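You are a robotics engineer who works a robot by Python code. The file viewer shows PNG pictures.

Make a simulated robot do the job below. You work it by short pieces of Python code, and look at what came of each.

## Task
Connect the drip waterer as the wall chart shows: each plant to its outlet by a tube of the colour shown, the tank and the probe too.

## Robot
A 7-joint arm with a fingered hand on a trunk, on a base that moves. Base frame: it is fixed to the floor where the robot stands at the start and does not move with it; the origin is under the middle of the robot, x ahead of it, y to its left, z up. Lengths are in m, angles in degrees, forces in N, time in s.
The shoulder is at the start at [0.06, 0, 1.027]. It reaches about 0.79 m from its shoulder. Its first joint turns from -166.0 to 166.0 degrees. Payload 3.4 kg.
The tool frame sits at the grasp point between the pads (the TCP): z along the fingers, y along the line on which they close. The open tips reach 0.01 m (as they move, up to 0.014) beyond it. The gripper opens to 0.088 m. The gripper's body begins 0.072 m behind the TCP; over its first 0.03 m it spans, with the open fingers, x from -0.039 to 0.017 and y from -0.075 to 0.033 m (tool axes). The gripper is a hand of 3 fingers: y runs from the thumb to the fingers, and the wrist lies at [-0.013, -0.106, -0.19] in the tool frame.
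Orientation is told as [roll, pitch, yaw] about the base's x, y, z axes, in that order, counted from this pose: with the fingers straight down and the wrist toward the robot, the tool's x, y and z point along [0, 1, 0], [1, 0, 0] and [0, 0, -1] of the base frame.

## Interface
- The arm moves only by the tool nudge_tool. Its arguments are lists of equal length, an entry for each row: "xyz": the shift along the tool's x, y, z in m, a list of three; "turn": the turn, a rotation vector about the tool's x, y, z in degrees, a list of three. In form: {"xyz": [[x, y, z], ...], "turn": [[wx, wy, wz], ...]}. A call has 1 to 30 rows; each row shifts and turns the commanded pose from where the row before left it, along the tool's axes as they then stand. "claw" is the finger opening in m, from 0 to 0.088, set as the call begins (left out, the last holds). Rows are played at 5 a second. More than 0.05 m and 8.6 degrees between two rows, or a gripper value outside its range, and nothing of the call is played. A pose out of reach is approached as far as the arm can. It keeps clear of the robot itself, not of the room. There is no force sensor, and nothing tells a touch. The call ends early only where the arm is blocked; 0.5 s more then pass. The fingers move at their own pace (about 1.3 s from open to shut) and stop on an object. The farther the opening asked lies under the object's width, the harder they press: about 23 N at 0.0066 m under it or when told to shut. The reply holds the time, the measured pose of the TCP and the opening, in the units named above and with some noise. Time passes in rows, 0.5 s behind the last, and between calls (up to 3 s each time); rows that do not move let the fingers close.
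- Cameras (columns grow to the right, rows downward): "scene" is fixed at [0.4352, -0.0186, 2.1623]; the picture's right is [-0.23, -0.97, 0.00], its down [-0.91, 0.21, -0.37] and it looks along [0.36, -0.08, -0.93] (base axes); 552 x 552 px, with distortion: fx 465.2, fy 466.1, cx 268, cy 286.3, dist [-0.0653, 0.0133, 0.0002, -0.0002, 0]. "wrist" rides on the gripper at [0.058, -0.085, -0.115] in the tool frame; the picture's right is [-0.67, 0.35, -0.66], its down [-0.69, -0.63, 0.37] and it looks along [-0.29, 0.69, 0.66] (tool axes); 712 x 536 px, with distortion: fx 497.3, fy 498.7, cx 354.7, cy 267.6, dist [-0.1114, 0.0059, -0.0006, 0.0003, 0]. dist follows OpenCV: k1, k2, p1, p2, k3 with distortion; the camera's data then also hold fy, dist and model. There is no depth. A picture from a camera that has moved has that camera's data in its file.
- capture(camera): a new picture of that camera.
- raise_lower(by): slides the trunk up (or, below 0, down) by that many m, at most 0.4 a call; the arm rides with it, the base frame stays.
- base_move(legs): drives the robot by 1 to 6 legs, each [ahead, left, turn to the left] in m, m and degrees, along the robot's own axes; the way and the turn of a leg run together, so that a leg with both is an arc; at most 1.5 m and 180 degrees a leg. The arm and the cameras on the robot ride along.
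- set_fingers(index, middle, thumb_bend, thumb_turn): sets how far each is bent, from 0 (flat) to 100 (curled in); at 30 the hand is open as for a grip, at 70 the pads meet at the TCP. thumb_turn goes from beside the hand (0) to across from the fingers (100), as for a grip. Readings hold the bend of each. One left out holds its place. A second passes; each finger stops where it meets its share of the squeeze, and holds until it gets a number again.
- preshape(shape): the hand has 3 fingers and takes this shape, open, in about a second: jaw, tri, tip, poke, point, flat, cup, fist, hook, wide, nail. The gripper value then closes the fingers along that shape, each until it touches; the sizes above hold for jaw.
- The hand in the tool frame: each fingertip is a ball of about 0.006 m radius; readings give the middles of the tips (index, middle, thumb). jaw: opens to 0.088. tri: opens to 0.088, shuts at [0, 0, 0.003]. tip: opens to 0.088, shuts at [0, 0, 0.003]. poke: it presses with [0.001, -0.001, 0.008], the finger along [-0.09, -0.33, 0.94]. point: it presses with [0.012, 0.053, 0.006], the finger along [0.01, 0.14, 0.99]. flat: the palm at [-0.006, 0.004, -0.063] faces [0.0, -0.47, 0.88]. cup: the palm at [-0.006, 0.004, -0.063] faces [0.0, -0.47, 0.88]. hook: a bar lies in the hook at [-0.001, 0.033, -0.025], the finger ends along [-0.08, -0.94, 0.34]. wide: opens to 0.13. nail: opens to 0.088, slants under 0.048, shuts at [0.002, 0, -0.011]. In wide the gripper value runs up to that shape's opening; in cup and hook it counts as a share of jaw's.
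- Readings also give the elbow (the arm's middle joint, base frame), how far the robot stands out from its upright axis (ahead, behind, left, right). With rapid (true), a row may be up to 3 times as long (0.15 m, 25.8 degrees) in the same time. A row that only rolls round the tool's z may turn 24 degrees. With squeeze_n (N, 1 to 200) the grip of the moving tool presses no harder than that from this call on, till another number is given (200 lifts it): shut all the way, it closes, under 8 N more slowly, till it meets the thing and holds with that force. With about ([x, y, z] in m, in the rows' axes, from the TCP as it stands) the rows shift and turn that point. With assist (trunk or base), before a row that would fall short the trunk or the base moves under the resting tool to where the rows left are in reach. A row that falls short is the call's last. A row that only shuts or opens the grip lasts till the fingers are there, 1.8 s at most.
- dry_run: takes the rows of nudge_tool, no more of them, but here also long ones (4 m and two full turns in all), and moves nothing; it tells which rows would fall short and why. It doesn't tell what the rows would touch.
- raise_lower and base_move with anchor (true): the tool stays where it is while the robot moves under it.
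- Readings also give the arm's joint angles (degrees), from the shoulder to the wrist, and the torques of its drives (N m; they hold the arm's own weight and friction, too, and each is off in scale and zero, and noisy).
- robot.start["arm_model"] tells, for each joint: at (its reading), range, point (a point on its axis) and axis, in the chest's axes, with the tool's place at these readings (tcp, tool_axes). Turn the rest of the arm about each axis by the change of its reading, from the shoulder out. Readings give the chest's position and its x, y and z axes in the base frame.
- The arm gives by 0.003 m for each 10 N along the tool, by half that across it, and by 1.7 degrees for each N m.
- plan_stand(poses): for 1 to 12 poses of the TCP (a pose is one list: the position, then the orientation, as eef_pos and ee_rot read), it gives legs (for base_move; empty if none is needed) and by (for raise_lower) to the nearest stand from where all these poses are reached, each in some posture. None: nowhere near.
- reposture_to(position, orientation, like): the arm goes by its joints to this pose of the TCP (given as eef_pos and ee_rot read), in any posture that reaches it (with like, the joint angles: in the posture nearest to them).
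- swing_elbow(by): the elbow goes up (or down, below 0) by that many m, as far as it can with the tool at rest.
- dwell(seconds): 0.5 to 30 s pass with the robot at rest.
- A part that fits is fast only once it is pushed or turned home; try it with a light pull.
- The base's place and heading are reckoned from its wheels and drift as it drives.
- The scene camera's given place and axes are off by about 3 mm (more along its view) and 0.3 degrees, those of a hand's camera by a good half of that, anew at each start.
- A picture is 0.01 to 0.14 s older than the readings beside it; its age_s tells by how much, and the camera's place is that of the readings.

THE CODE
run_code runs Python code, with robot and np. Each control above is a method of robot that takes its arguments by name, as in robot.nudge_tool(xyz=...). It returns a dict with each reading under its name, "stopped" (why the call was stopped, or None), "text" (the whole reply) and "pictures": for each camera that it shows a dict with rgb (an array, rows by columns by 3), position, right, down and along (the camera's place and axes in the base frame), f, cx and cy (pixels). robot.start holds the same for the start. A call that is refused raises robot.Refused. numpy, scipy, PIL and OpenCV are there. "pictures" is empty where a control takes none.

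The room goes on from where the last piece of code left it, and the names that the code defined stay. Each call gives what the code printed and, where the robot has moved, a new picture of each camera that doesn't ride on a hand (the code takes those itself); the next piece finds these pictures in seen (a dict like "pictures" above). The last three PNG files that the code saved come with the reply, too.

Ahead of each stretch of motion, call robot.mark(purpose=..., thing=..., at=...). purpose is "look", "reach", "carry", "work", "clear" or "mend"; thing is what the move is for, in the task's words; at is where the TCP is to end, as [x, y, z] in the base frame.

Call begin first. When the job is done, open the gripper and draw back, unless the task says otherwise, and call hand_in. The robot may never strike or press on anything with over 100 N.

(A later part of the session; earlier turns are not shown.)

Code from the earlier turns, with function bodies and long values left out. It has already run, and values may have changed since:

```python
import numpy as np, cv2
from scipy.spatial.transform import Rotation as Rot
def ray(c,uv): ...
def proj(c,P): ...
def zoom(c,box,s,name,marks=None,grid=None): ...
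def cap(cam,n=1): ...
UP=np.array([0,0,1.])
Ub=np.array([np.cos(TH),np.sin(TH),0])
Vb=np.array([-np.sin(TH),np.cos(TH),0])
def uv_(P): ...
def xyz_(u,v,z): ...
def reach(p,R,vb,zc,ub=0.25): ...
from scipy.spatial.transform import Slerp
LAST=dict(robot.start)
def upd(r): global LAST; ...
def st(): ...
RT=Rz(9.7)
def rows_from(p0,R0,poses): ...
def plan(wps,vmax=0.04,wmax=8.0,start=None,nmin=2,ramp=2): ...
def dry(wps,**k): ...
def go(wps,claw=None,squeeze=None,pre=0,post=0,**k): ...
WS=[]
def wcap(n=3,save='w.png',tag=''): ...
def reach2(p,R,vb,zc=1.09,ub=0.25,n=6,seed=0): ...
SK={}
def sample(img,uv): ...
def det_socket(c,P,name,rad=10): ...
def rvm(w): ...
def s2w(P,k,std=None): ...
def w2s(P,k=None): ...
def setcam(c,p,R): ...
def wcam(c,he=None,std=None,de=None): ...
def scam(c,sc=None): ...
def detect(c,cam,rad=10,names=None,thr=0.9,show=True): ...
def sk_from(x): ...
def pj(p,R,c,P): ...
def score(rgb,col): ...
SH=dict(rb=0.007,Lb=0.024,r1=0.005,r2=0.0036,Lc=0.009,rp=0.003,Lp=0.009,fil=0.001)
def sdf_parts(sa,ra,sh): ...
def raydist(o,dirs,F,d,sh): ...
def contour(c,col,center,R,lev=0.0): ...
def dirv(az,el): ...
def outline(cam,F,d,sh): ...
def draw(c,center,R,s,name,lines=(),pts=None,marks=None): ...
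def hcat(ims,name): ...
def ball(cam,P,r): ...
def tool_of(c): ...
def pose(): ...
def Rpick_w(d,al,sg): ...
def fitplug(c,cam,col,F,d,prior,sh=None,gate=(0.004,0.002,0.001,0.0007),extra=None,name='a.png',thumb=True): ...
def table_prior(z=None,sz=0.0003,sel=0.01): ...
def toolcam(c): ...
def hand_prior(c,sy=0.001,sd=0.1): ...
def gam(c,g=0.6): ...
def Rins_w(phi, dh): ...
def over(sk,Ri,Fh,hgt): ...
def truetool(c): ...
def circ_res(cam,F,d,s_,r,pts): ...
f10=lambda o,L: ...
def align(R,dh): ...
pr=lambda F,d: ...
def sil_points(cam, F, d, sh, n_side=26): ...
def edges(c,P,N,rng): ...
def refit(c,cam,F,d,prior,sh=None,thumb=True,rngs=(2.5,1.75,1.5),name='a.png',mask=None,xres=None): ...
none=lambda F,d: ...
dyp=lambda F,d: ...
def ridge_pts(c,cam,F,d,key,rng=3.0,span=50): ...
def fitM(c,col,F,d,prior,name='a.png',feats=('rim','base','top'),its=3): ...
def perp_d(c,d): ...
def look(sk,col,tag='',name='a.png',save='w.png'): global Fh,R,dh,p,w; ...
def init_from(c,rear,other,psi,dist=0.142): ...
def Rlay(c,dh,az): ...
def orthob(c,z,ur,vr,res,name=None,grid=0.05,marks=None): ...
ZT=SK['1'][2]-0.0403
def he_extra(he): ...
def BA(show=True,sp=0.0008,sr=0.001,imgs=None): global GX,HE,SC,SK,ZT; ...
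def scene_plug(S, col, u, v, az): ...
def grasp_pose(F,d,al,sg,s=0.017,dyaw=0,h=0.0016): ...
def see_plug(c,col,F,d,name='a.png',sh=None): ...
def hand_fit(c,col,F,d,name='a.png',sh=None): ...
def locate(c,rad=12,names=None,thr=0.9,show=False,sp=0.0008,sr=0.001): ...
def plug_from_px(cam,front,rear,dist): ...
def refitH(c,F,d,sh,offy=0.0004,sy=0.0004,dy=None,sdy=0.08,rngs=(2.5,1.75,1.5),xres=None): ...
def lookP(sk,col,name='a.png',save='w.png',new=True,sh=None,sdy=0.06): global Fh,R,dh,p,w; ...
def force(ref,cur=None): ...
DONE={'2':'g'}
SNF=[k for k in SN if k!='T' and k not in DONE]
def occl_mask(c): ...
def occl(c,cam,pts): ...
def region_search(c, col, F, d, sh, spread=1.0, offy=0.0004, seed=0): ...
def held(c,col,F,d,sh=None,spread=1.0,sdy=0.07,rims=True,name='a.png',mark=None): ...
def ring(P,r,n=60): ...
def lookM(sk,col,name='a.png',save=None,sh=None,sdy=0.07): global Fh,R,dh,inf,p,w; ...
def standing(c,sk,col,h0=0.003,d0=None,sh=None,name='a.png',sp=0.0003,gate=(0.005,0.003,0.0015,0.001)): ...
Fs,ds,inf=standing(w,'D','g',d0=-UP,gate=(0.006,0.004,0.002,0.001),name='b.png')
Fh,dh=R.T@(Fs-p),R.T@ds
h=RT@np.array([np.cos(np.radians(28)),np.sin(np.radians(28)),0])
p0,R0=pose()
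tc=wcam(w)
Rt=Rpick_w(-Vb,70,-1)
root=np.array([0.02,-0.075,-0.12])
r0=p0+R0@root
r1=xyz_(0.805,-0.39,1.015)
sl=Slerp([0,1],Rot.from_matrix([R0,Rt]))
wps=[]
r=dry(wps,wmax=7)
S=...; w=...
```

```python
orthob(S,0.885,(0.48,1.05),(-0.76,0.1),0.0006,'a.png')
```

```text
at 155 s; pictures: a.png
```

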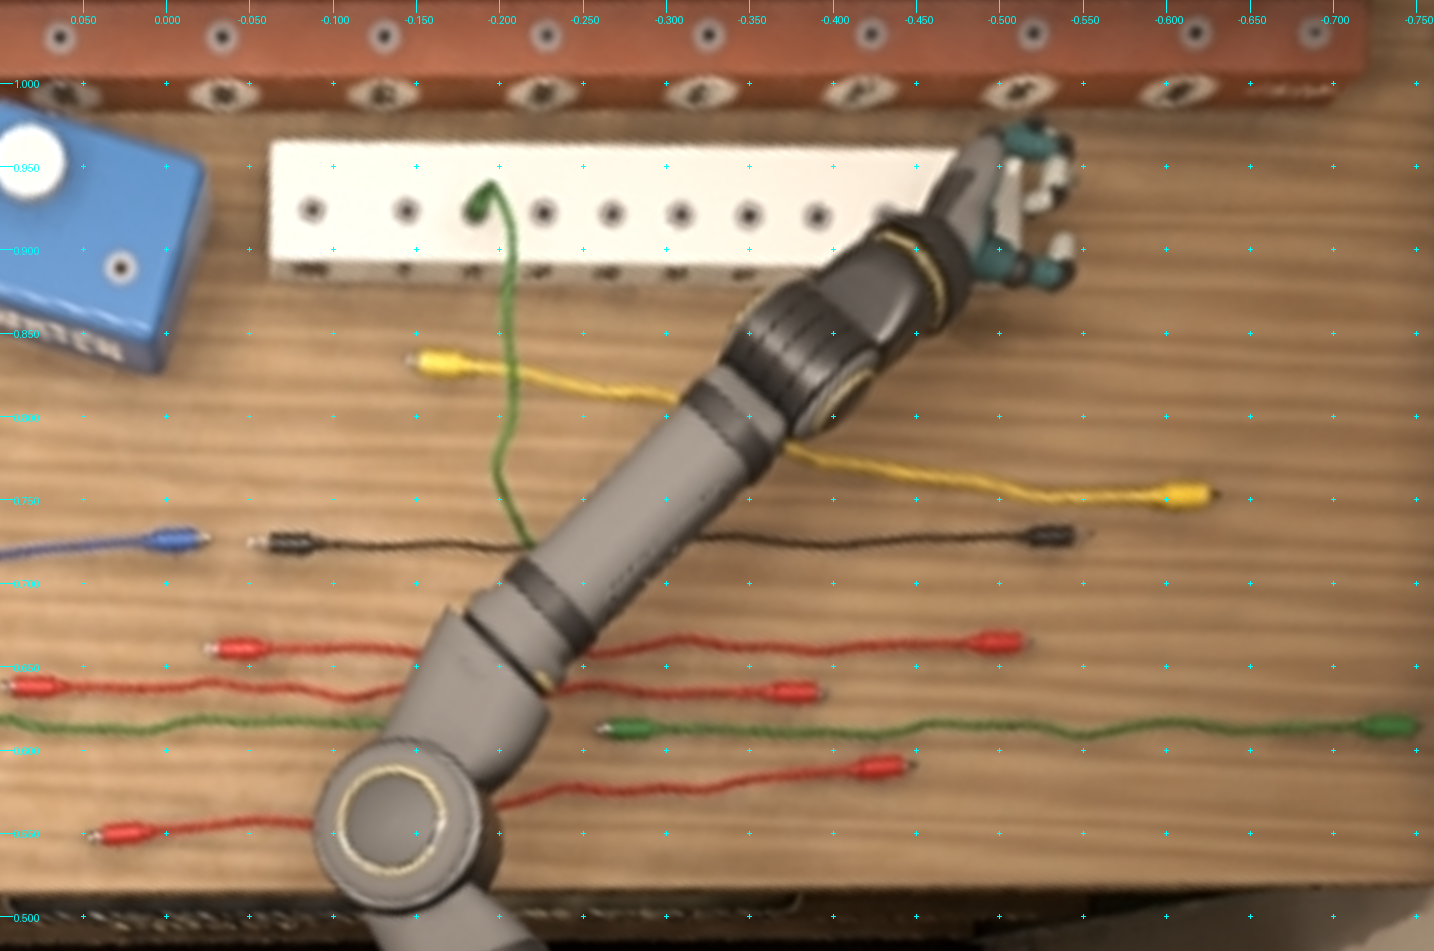

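```python
dz=lambda az: RT@dirv(np.radians(az),0)
Rt=Rpick_w(dz(-75),50,-1);wps=[(xyz_(0.78,-0.43,1.0),Rt)]
r=dry(wps)
robot.mark(purpose='mend',thing='loose green tube plug',at=list(map(float,xyz_(0.75,-0.33,0.886))))
go(wps,vmax=0.03,post=1);st()
w=wcap(n=1,tag='seek')
S=scam(cap('scene',6));orthob(S,0.885,(0.48,1.05),(-0.76,0.1),0.0006,'a.png')
```

```text
5 rows: every row is in reach
fingertips at the last pose, as now bent (base frame): [[0.856, -0.276, 1.006], [0.829, -0.268, 1.032], [0.822, -0.291, 1.007]]
t 157.0 uvz [ 0.7822 -0.429   1.0019] rpy [-50.4, -0.1, 25.0] gap 0.0232 q [-56.0, 88.7, -98.1, 120.0, 124.7, 49.5, -110.9] elb [ 0.4766 -0.0607  1.0952]
   tips [[0.0017, 0.0179, -0.0104], [-0.0071, -0.0033, -0.0403], [0.0006, -0.0192, -0.0112]] bend [70.0, 93.0, 50.0, 100.0] tq [0.85, -8.76, -6.37, 0.26, 0.25, -0.27, 0.01]
at 157 s; pictures: scene, w.png, a.png
```

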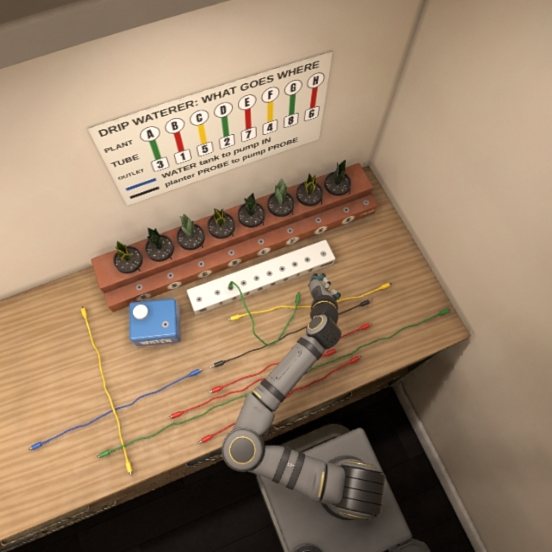

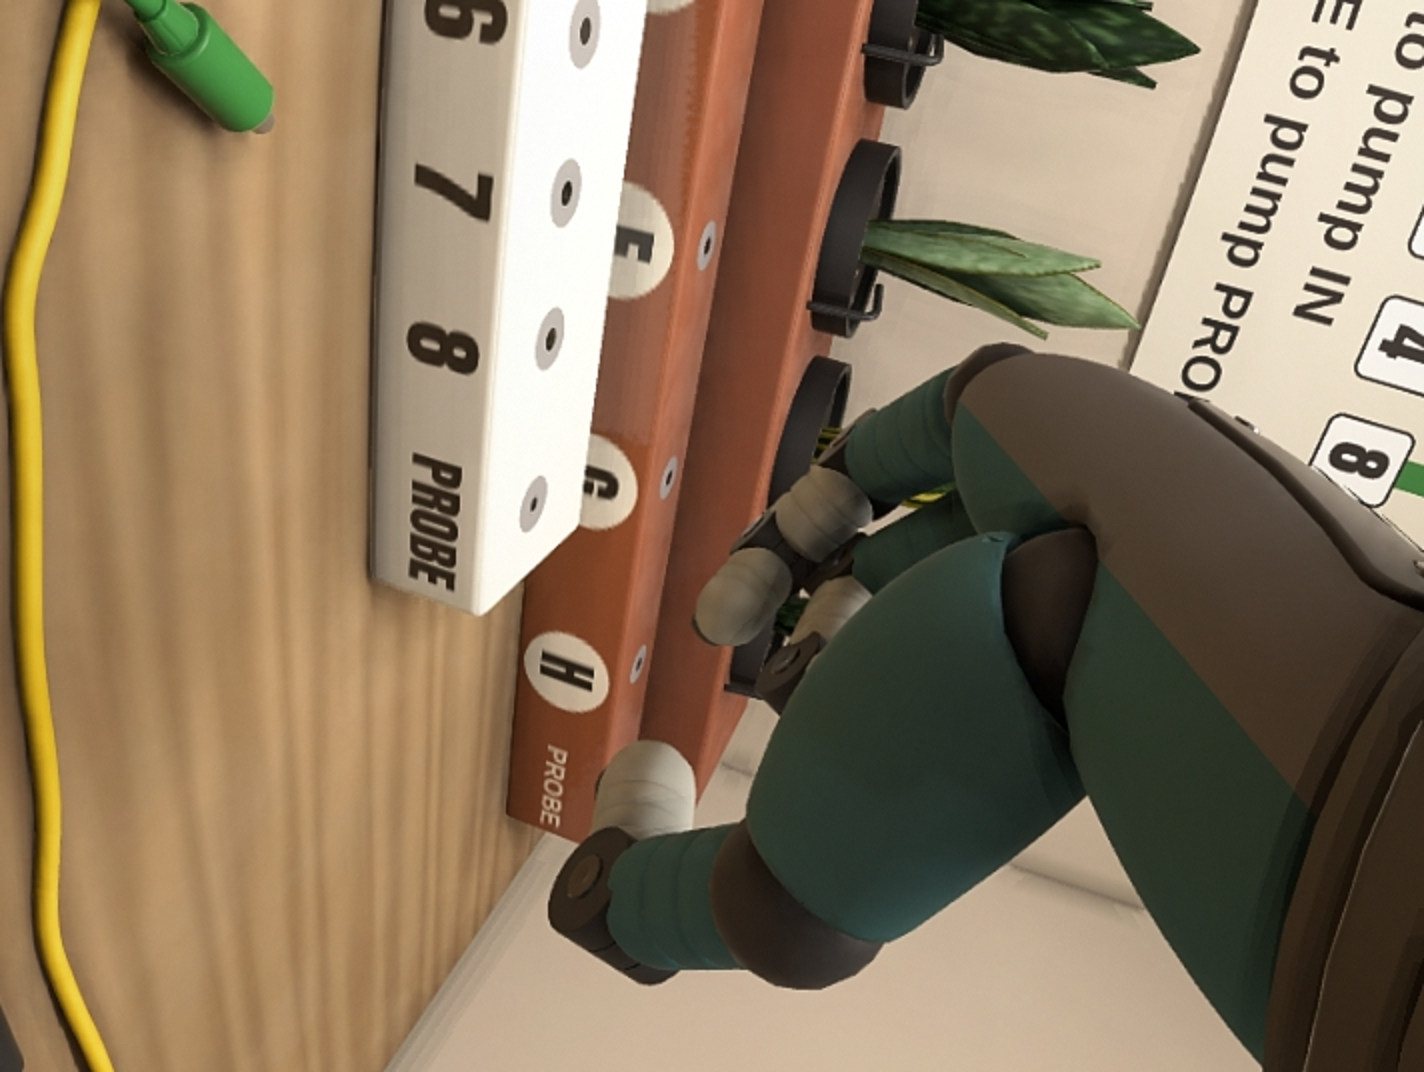

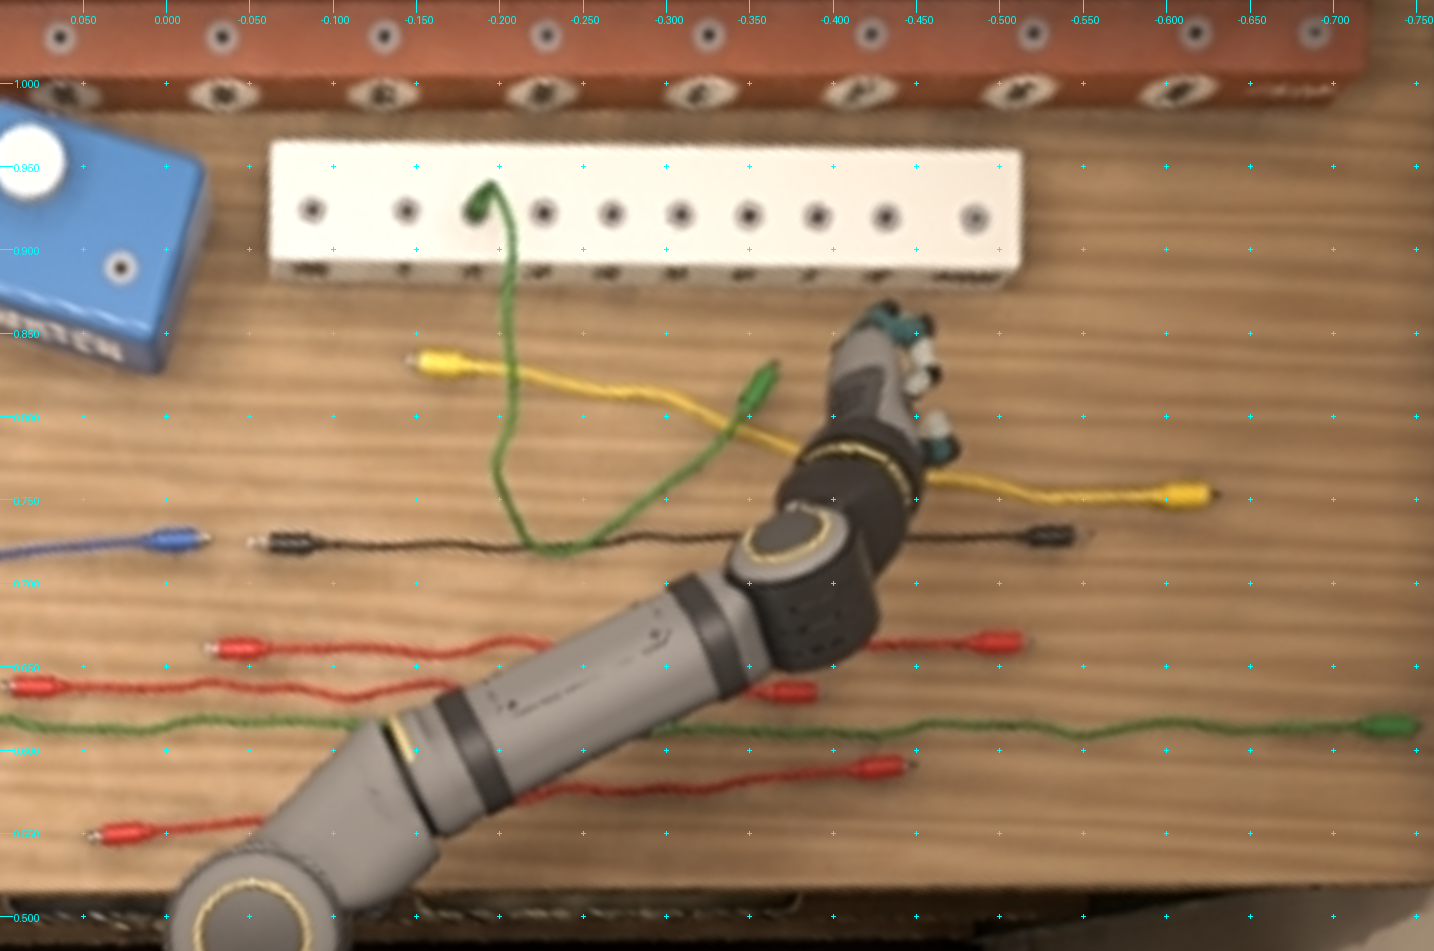

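```python
tc=toolcam(w)
def onx(px,x):
    r_=ray(tc,np.array([px],float))[0];t=(x-tc['position'][0])/r_[0];return np.round((tc['position']+t*r_)*1e3,1)
print('idx tip',onx((366,303),0.002),'DIP',onx((385,272),0.003),'PIP',onx((425,232),0.005),'MCP',onx((500,190),0.007))
print('mid DIP',onx((396,338),-0.0085),'PIP',onx((420,285),-0.010),'prox',onx((480,265),-0.011))
print('thumb tip',onx((323,395),0.002),'IP',onx((302,450),0.002),'MCP',onx((395,455),0.0))
p,R=locate(w,show=True)
Fp,dp=scene_plug(S,'g',0.817,-0.355,-32)
Fp,dp=see_plug(w,'g',Fp,dp)
```

```text
idx tip [  2.   17.9 -10.8] DIP [  3.   30.1 -15.2] PIP [  5.   38.8 -31.8] MCP [  7.   34.3 -62.8]
mid DIP [ -8.5   8.7 -18.7] PIP [-10.   35.4 -18. ] prox [-11.   32.6 -43.2]
thumb tip [  2.  -19.5 -12. ] IP [  2.  -37.1 -14.9] MCP [  0.  -41.2 -46.7]
F [0.  0.3] 0.96 120 ok | G [-0.1  0.3] 0.94 114 ok | H [-0.4  0.4] 0.94 107 ok | PR [-2.6  4. ] 0.82 13  | 6 [-0.3  0.5] 0.98 129 ok | 7 [-0.6  0.5] 0.98 146 ok | 8 [-0.6  0.8] 0.97 138 ok | pr [-0.6  0.4] 0.99 134 ok | 
de [ 0.35  0.35  0.1  -0.36  0.2  -0.07] ['F', 'G', 'H', '6', '7', '8', 'pr'] res [-0.3  0.1 -0.1  0.   0.1  0.  -0.1 -0.   0.1  0.   0.2 -0.2  0.1  0.1]
plug [ 0.8158 -0.3541  0.8862] az -33
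seen [ 0.8164 -0.3539  0.8864] az -37.4 el -0.3 moved [ 0.2 -0.4  0.1] h 6.6 78 0.11
at 157 s; pictures: a.png
```

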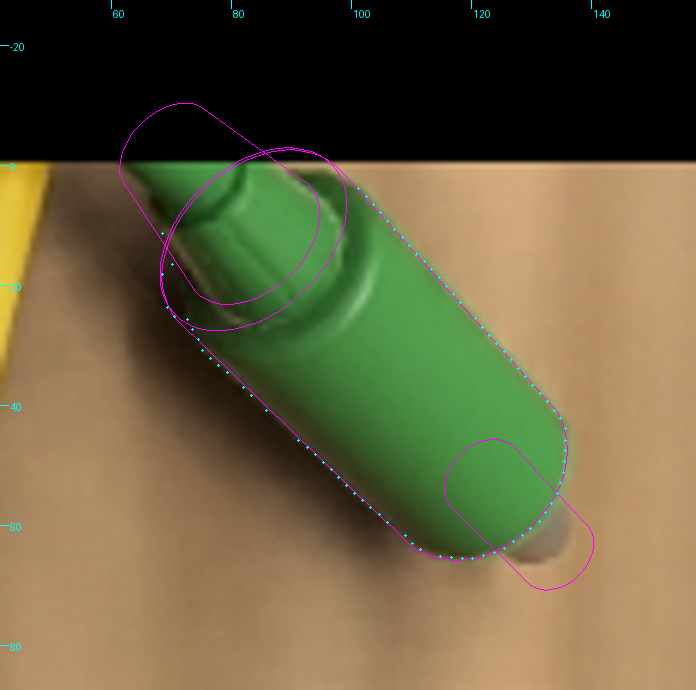

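```python
Fp,dp=xyz_(0.8164,-0.3539,ZT+0.0064)+dz(-31)*0.0124,dz(-31)
pg,Rg=grasp_pose(Fp,dp,36,+1,s=0.017,dyaw=14,h=-0.002)
p0,R0=pose();Rm=Slerp([0,1],Rot.from_matrix([R0,Rg]))(0.75).as_matrix()
wps=[(xyz_(0.805,-0.37,0.975),Rm),(pg+UP*0.035,Rg)]
r=dry(wps)
if 'every row' in r['text']:
    robot.mark(purpose='mend',thing='loose green tube plug',at=list(map(float,pg)))
    go(wps,claw=0.023,post=1);st()
    w=wcap(n=2,tag='G3R hoverP');p,R=locate(w,show=True)
    Fp,dp=see_plug(w,'g',Fp,dp)
```

```text
19 rows: every row is in reach
fingertips at the last pose, as now bent (base frame): [[0.859, -0.226, 0.917], [0.838, -0.202, 0.937], [0.863, -0.189, 0.918]]
t 161.4 uvz [ 0.8183 -0.3528  0.9091] rpy [35.8, -0.2, -97.5] gap 0.0232 q [-59.2, 102.6, -94.1, 96.8, 71.8, 54.8, 91.1] elb [ 0.4677 -0.0543  1.0312]
   tips [[0.0017, 0.0179, -0.0104], [-0.0071, -0.0033, -0.0403], [0.0006, -0.0192, -0.0112]] bend [70.0, 93.0, 50.0, 100.0] tq [1.31, -9.57, -6.49, 1.27, -0.27, -0.39, 0.02]
6 [0.8 0.4] 0.99 114 ok | 7 [0.4 0.7] 0.99 115 ok | 8 [0.  0.6] 0.99 110 ok | pr [-0.1  0.8] 0.98 106 ok | 
de [-0.1   0.25  0.51  0.06 -0.05 -0.38] ['6', '7', '8', 'pr'] res [-0.1 -0.  -0.  -0.1  0.1  0.1  0.1 -0. ]
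seen [ 0.8162 -0.3551  0.886 ] az -31.9 el -0.3 moved [-0.3 -1.4 -0.3] h 6.2 51 0.18
at 161 s; pictures: scene, w.png, a.png
```

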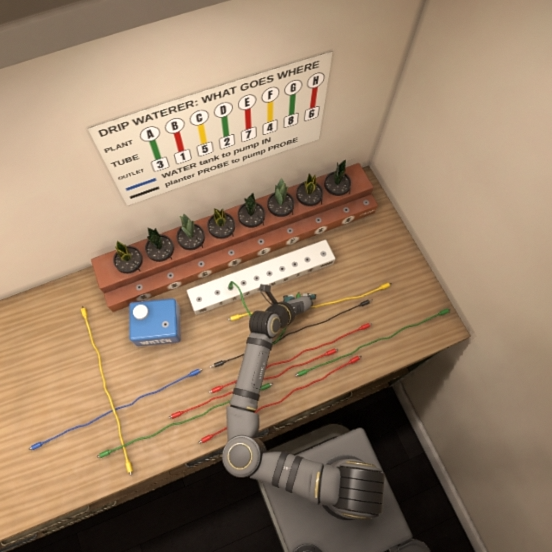

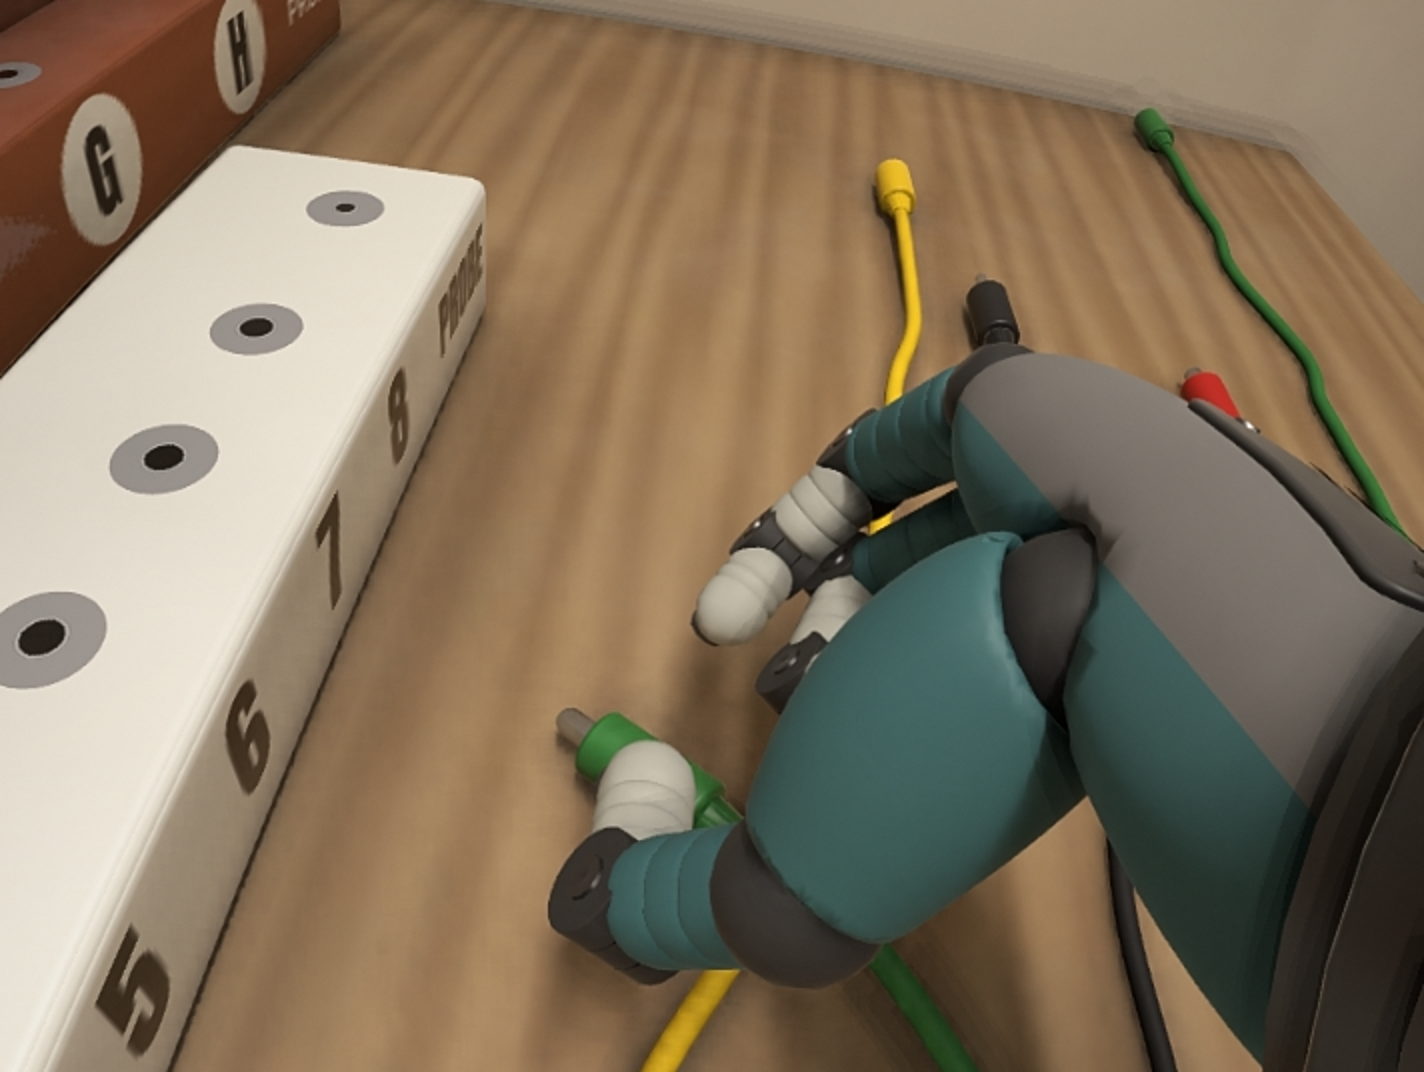

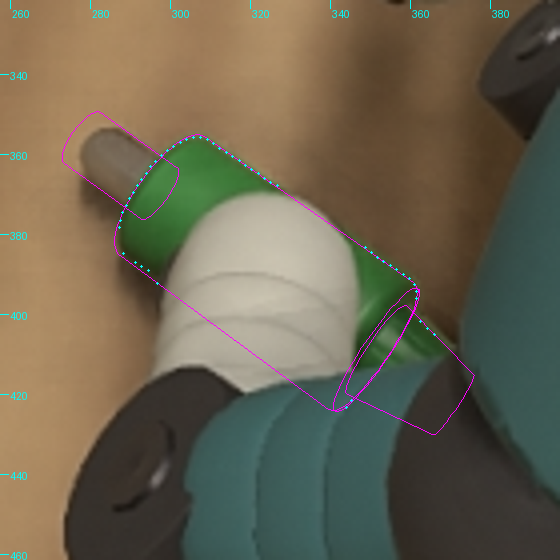

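```python
def shut(n): return upd(robot.nudge_tool(xyz=[[0,0,0]],turn=[[0,0,0]],claw=0.0,squeeze_n=n))
def pickdown(Fp,dp,al,sg,col,s=0.017,dyaw=0,h=-0.002,sq=9,lift=0.024,sh=None,side=0.0,tag=''):
    global w,p,R,Fh,dh,inf,pg,Rg
    pg,Rg=grasp_pose(Fp,dp,al,sg,s=s,dyaw=dyaw,h=h);ref=dict(LAST);pg=pg+Rg[:,1]*side
    go([(pg+UP*0.010,Rg),(pg,Rg)],start=(p,R),vmax=0.014);f1=force(ref)
    shut(sq);print('down force',f1,'closed',force(ref),'gap',LAST['finger_gap'])
    p0,R0=pose();go([(p0+UP*lift,R0)],vmax=0.009);st()
    w=wcap(n=1,tag=tag+' lifted');p,R=locate(w)
    a=np.radians(al);d0=np.array([sg*np.cos(a),0,np.sin(a)]);mid=(w['tips'][0]+w['tips'][2])/2
    Fh,dh,inf=held(w,col,mid+d0*s,d0,sh=sh,spread=1.3,sdy=0.12,rims=False)
    print('F',Fh,'d',dh)
pickdown(Fp,dp,36,+1,'g',s=0.0165,dyaw=13,tag='G3R')
```

```text
down force [-0.6 -0.1 -5.9] closed [ 0.2  1.5 -5.8] gap 0.0118
t 165.2 uvz [ 0.8189 -0.353   0.8983] rpy [35.9, 0.1, -99.1] gap 0.0082 q [-58.9, 99.6, -90.8, 95.5, 66.9, 52.4, 95.3] elb [ 0.4689 -0.0548  1.0424]
   tips [[0.0032, 0.0084, -0.0101], [-0.007, -0.0022, -0.0467], [0.0016, -0.0132, -0.0119]] bend [74.0, 99.0, 50.0, 100.0] tq [1.66, -9.85, -7.0, 1.16, -0.34, -0.41, -0.04]
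held al 40.3 dy 0.148 (region 0.073) s -16.3 out -1.0 n 61 med 0.08 dl -0.14  thumb x 1.6
F [ 0.0153  0.0007 -0.0014] d [0.754  0.1475 0.6402]
at 165 s; pictures: scene, w.png, a.png
```

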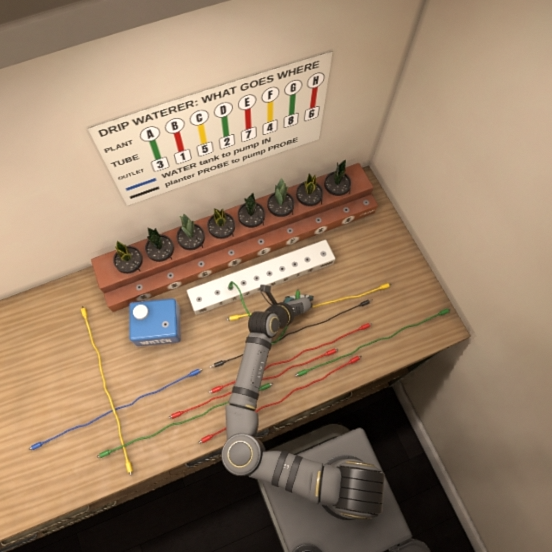

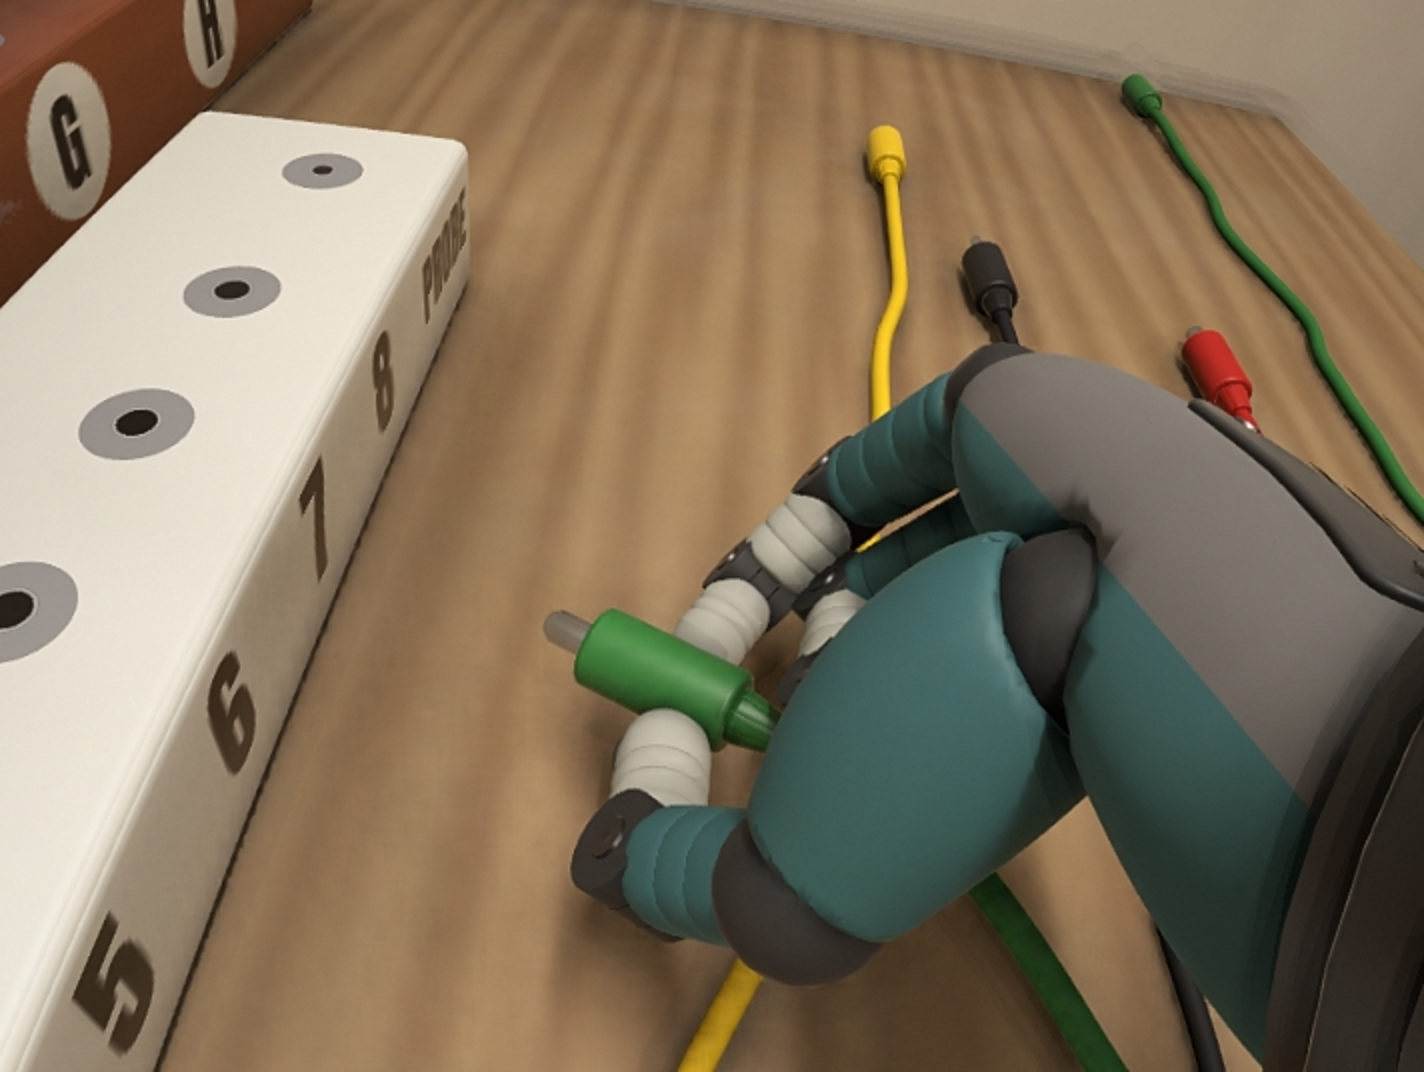

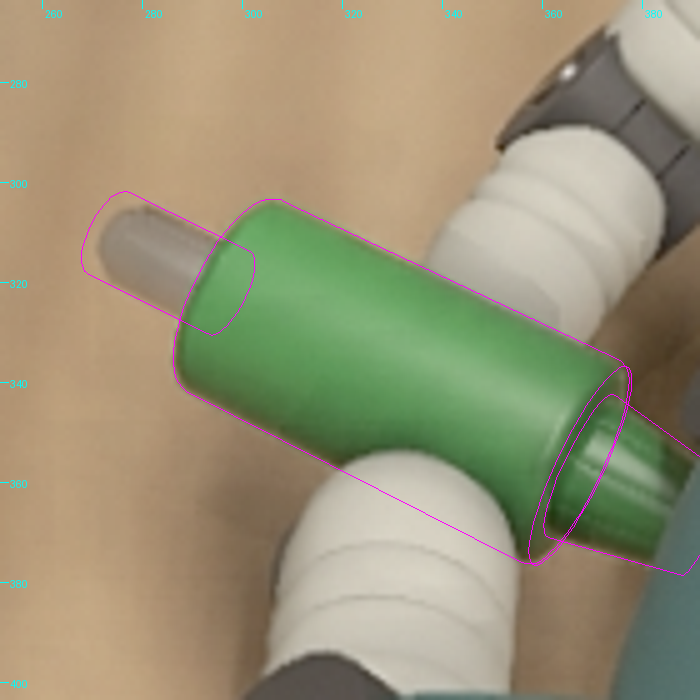

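```python
p0,R0=pose()
Ri=Rins_w(-25,dh);R1=Rpick_w(dz(70),25,+1)
R2=Slerp([0,1],Rot.from_matrix([R1,Ri]))(0.6).as_matrix()
print(WS[24]['q'],np.degrees(Rot.from_matrix(R0.T@R1).magnitude()),np.degrees(Rot.from_matrix(R1.T@Ri).magnitude()))
Ra=Slerp([0,1],Rot.from_matrix([R0,R1]))(0.3).as_matrix()
wps=[(xyz_(0.80,-0.355,0.98),Ra),(xyz_(0.765,-0.35,1.03),R1),(xyz_(0.81,-0.34,1.04),R2),(xyz_(0.89,-0.32,1.035),Ri)]
r=dry(wps)
```

```text
[-36.6, 72.6, -54.1, 58.4, 33.1, 5.9, -40.4] 89.33786968296431 117.62716527276973
28 rows: every row is in reach
fingertips at the last pose, as now bent (base frame): [[0.924, -0.154, 1.036], [0.901, -0.157, 1.069], [0.92, -0.175, 1.042]]
at 165 s; pictures: scene
```

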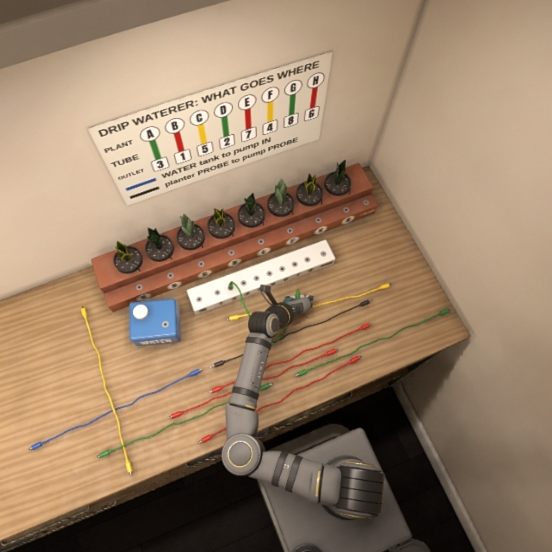

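```python
wps=[(xyz_(0.795,-0.37,0.985),Ra),(xyz_(0.75,-0.405,1.05),R1),(xyz_(0.79,-0.395,1.06),R2),(xyz_(0.88,-0.345,1.045),Ri)]
r=dry(wps)
if 'every row' in r['text']:
    robot.mark(purpose='carry',thing='green tube plug to plant D',at=list(map(float,over('D',Ri,Fh,0))))
    go(wps,squeeze=15,post=1);st()
    w=wcap(n=1,tag='toD');p,R=locate(w)
    Fh,dh,inf=held(w,'g',Fh,dh,rims=False,name='b.png')
    S=scam(cap('scene',4));zoom(S,(205,225,345,345),8,'a.png')
```

```text
28 rows: every row is in reach
fingertips at the last pose, as now bent (base frame): [[0.918, -0.18, 1.046], [0.895, -0.183, 1.079], [0.914, -0.201, 1.052]]
t 171.5 uvz [ 0.881  -0.344   1.0437] rpy [-49.7, 8.3, 81.7] gap 0.0073 q [-34.5, 59.2, -81.2, 91.0, 113.0, 73.0, -157.7] elb [ 0.5137 -0.1566  1.214 ]
   tips [[0.003, 0.0073, -0.0116], [-0.0073, -0.0022, -0.0495], [0.002, -0.0117, -0.0105]] bend [74.0, 100.0, 50.0, 100.0] tq [1.61, -10.37, -5.33, -2.9, 0.45, 0.1, -0.05]
held al 36.1 dy 0.097 (region 0.279) s -16.4 out -3.2 n 48 med 0.19 dl -0.16  thumb x 2.0
at 171 s; pictures: scene, w.png, b.png, a.png
```

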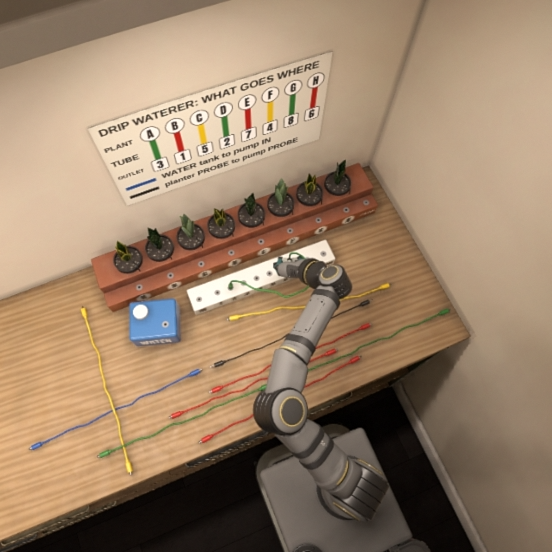

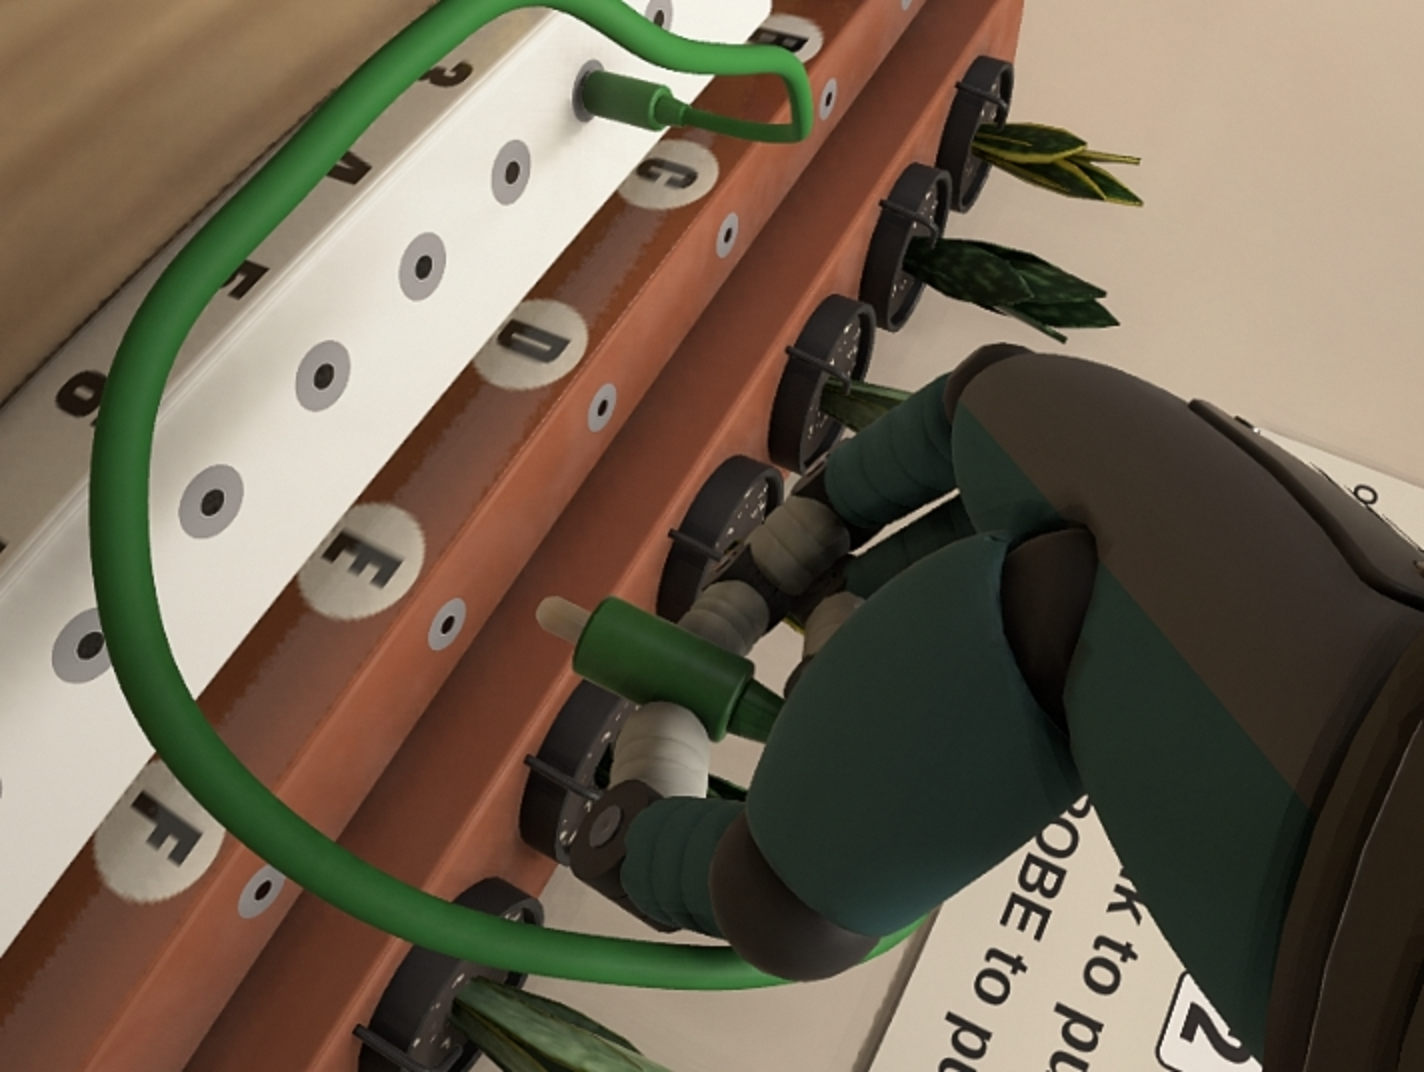

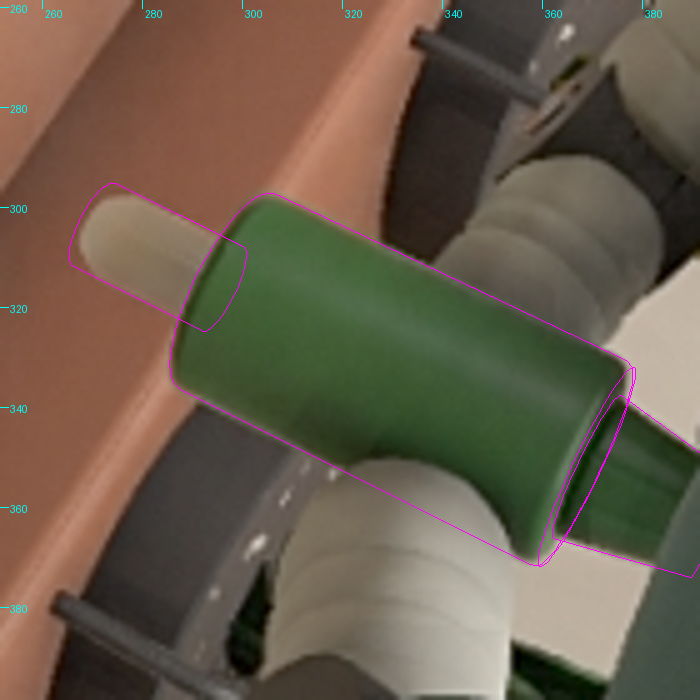

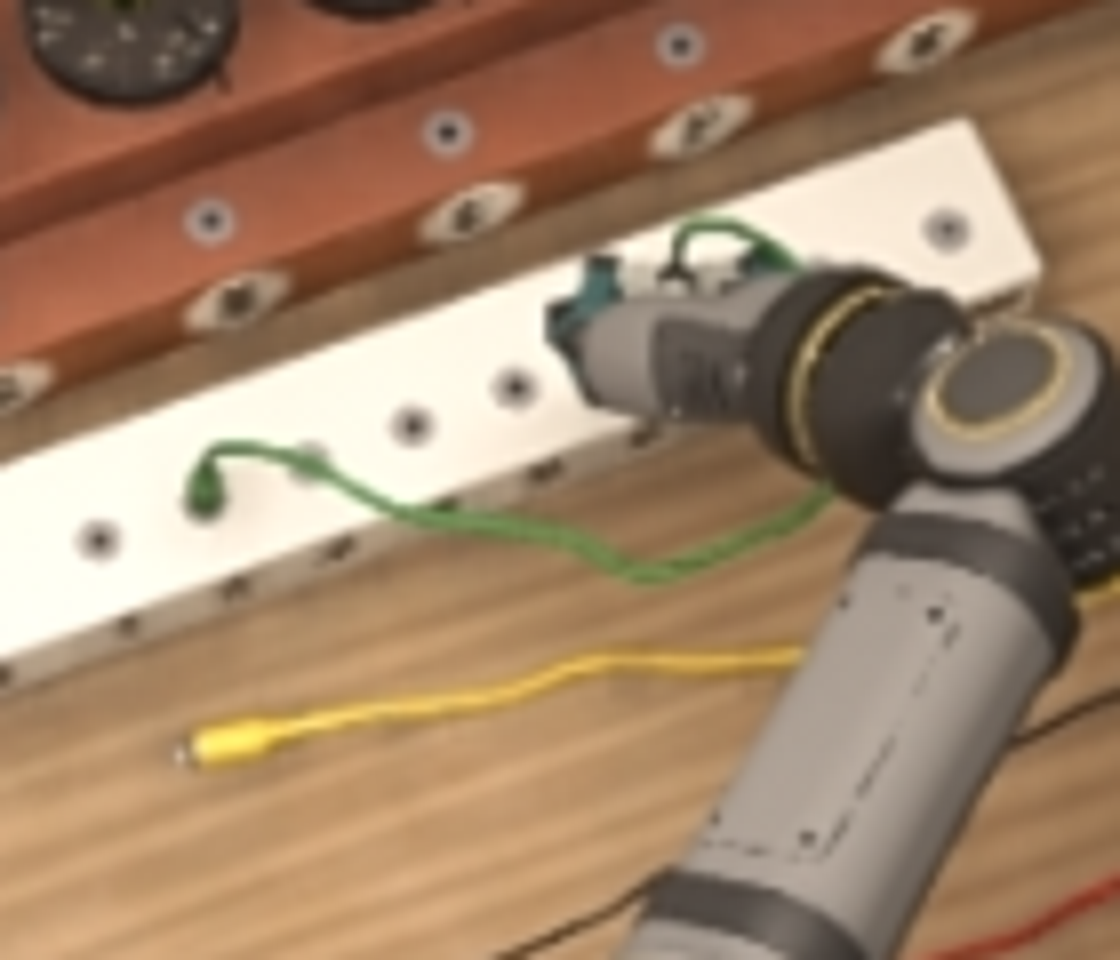

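```python
F2,d2,inf2=standing(w,'2','g',h0=0.0,name='b.png')
Ri=Rins_w(-25,dh);pi=over('D',Ri,Fh,0.009+0.010)
wps=[(pi+UP*0.04-Ub*0.03-Vb*0.04,Ri),(pi+UP*0.012,Ri),(pi,Ri)]
r=dry(wps,start=(p,R),vmax=0.025)
if 'every row' in r['text']:
    go(wps,start=(p,R),vmax=0.025,post=1);st()
    w=wcap(n=1,tag='D P');p,R=locate(w,show=True)
    Fh,dh,inf=held(w,'g',Fh,dh,rims=False,mark=[proj(wcam(w,de=w['de']),SK['D'])])
    print('tip-sock',np.round(uv_(p+R@(Fh+dh*SH['Lp'])-SK['D'])*1e3,1),'tilt',np.round(np.degrees(uv_(R@dh)[:2]),1))
```

```text
standing: gap 3.1 tilt [7.6 8.6] rear [-3.8 -4.3 26.9] 76 0.24 [0.38 0.6  0.39 0.33 1.64]
11 rows: every row is in reach
fingertips at the last pose, as now bent (base frame): [[1.035, -0.04, 0.965], [1.009, -0.042, 0.996], [1.031, -0.06, 0.967]]
t 174.1 uvz [ 1.0207 -0.225   0.9613] rpy [-54.0, 5.7, 78.9] gap 0.0064 q [-25.9, 79.9, -71.3, 50.7, 122.5, 45.7, -138.6] elb [ 0.5524 -0.1758  1.1244]
   tips [[0.0025, 0.008, -0.0098], [-0.0073, -0.0022, -0.0495], [0.0024, -0.012, -0.0119]] bend [74.0, 100.0, 50.0, 100.0] tq [1.15, -13.73, -4.15, -1.59, 0.47, -0.27, -0.06]
C [1.2 1.2] 0.97 149 ok | D [2.1 0.4] 0.78 70  | 
de [-0.32  0.03 -0.51 -0.12  0.12  0.08] ['C'] res [-0. -0.]
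held al 33.5 dy 0.028 (region 0.112) s -16.4 out -3.7 n 69 med 0.13 dl -0.10  thumb x 2.4
tip-sock [-1.6 -0.1 11.1] tilt [-3.8 -2.9]
at 174 s; pictures: scene, b.png, w.png, a.png
```

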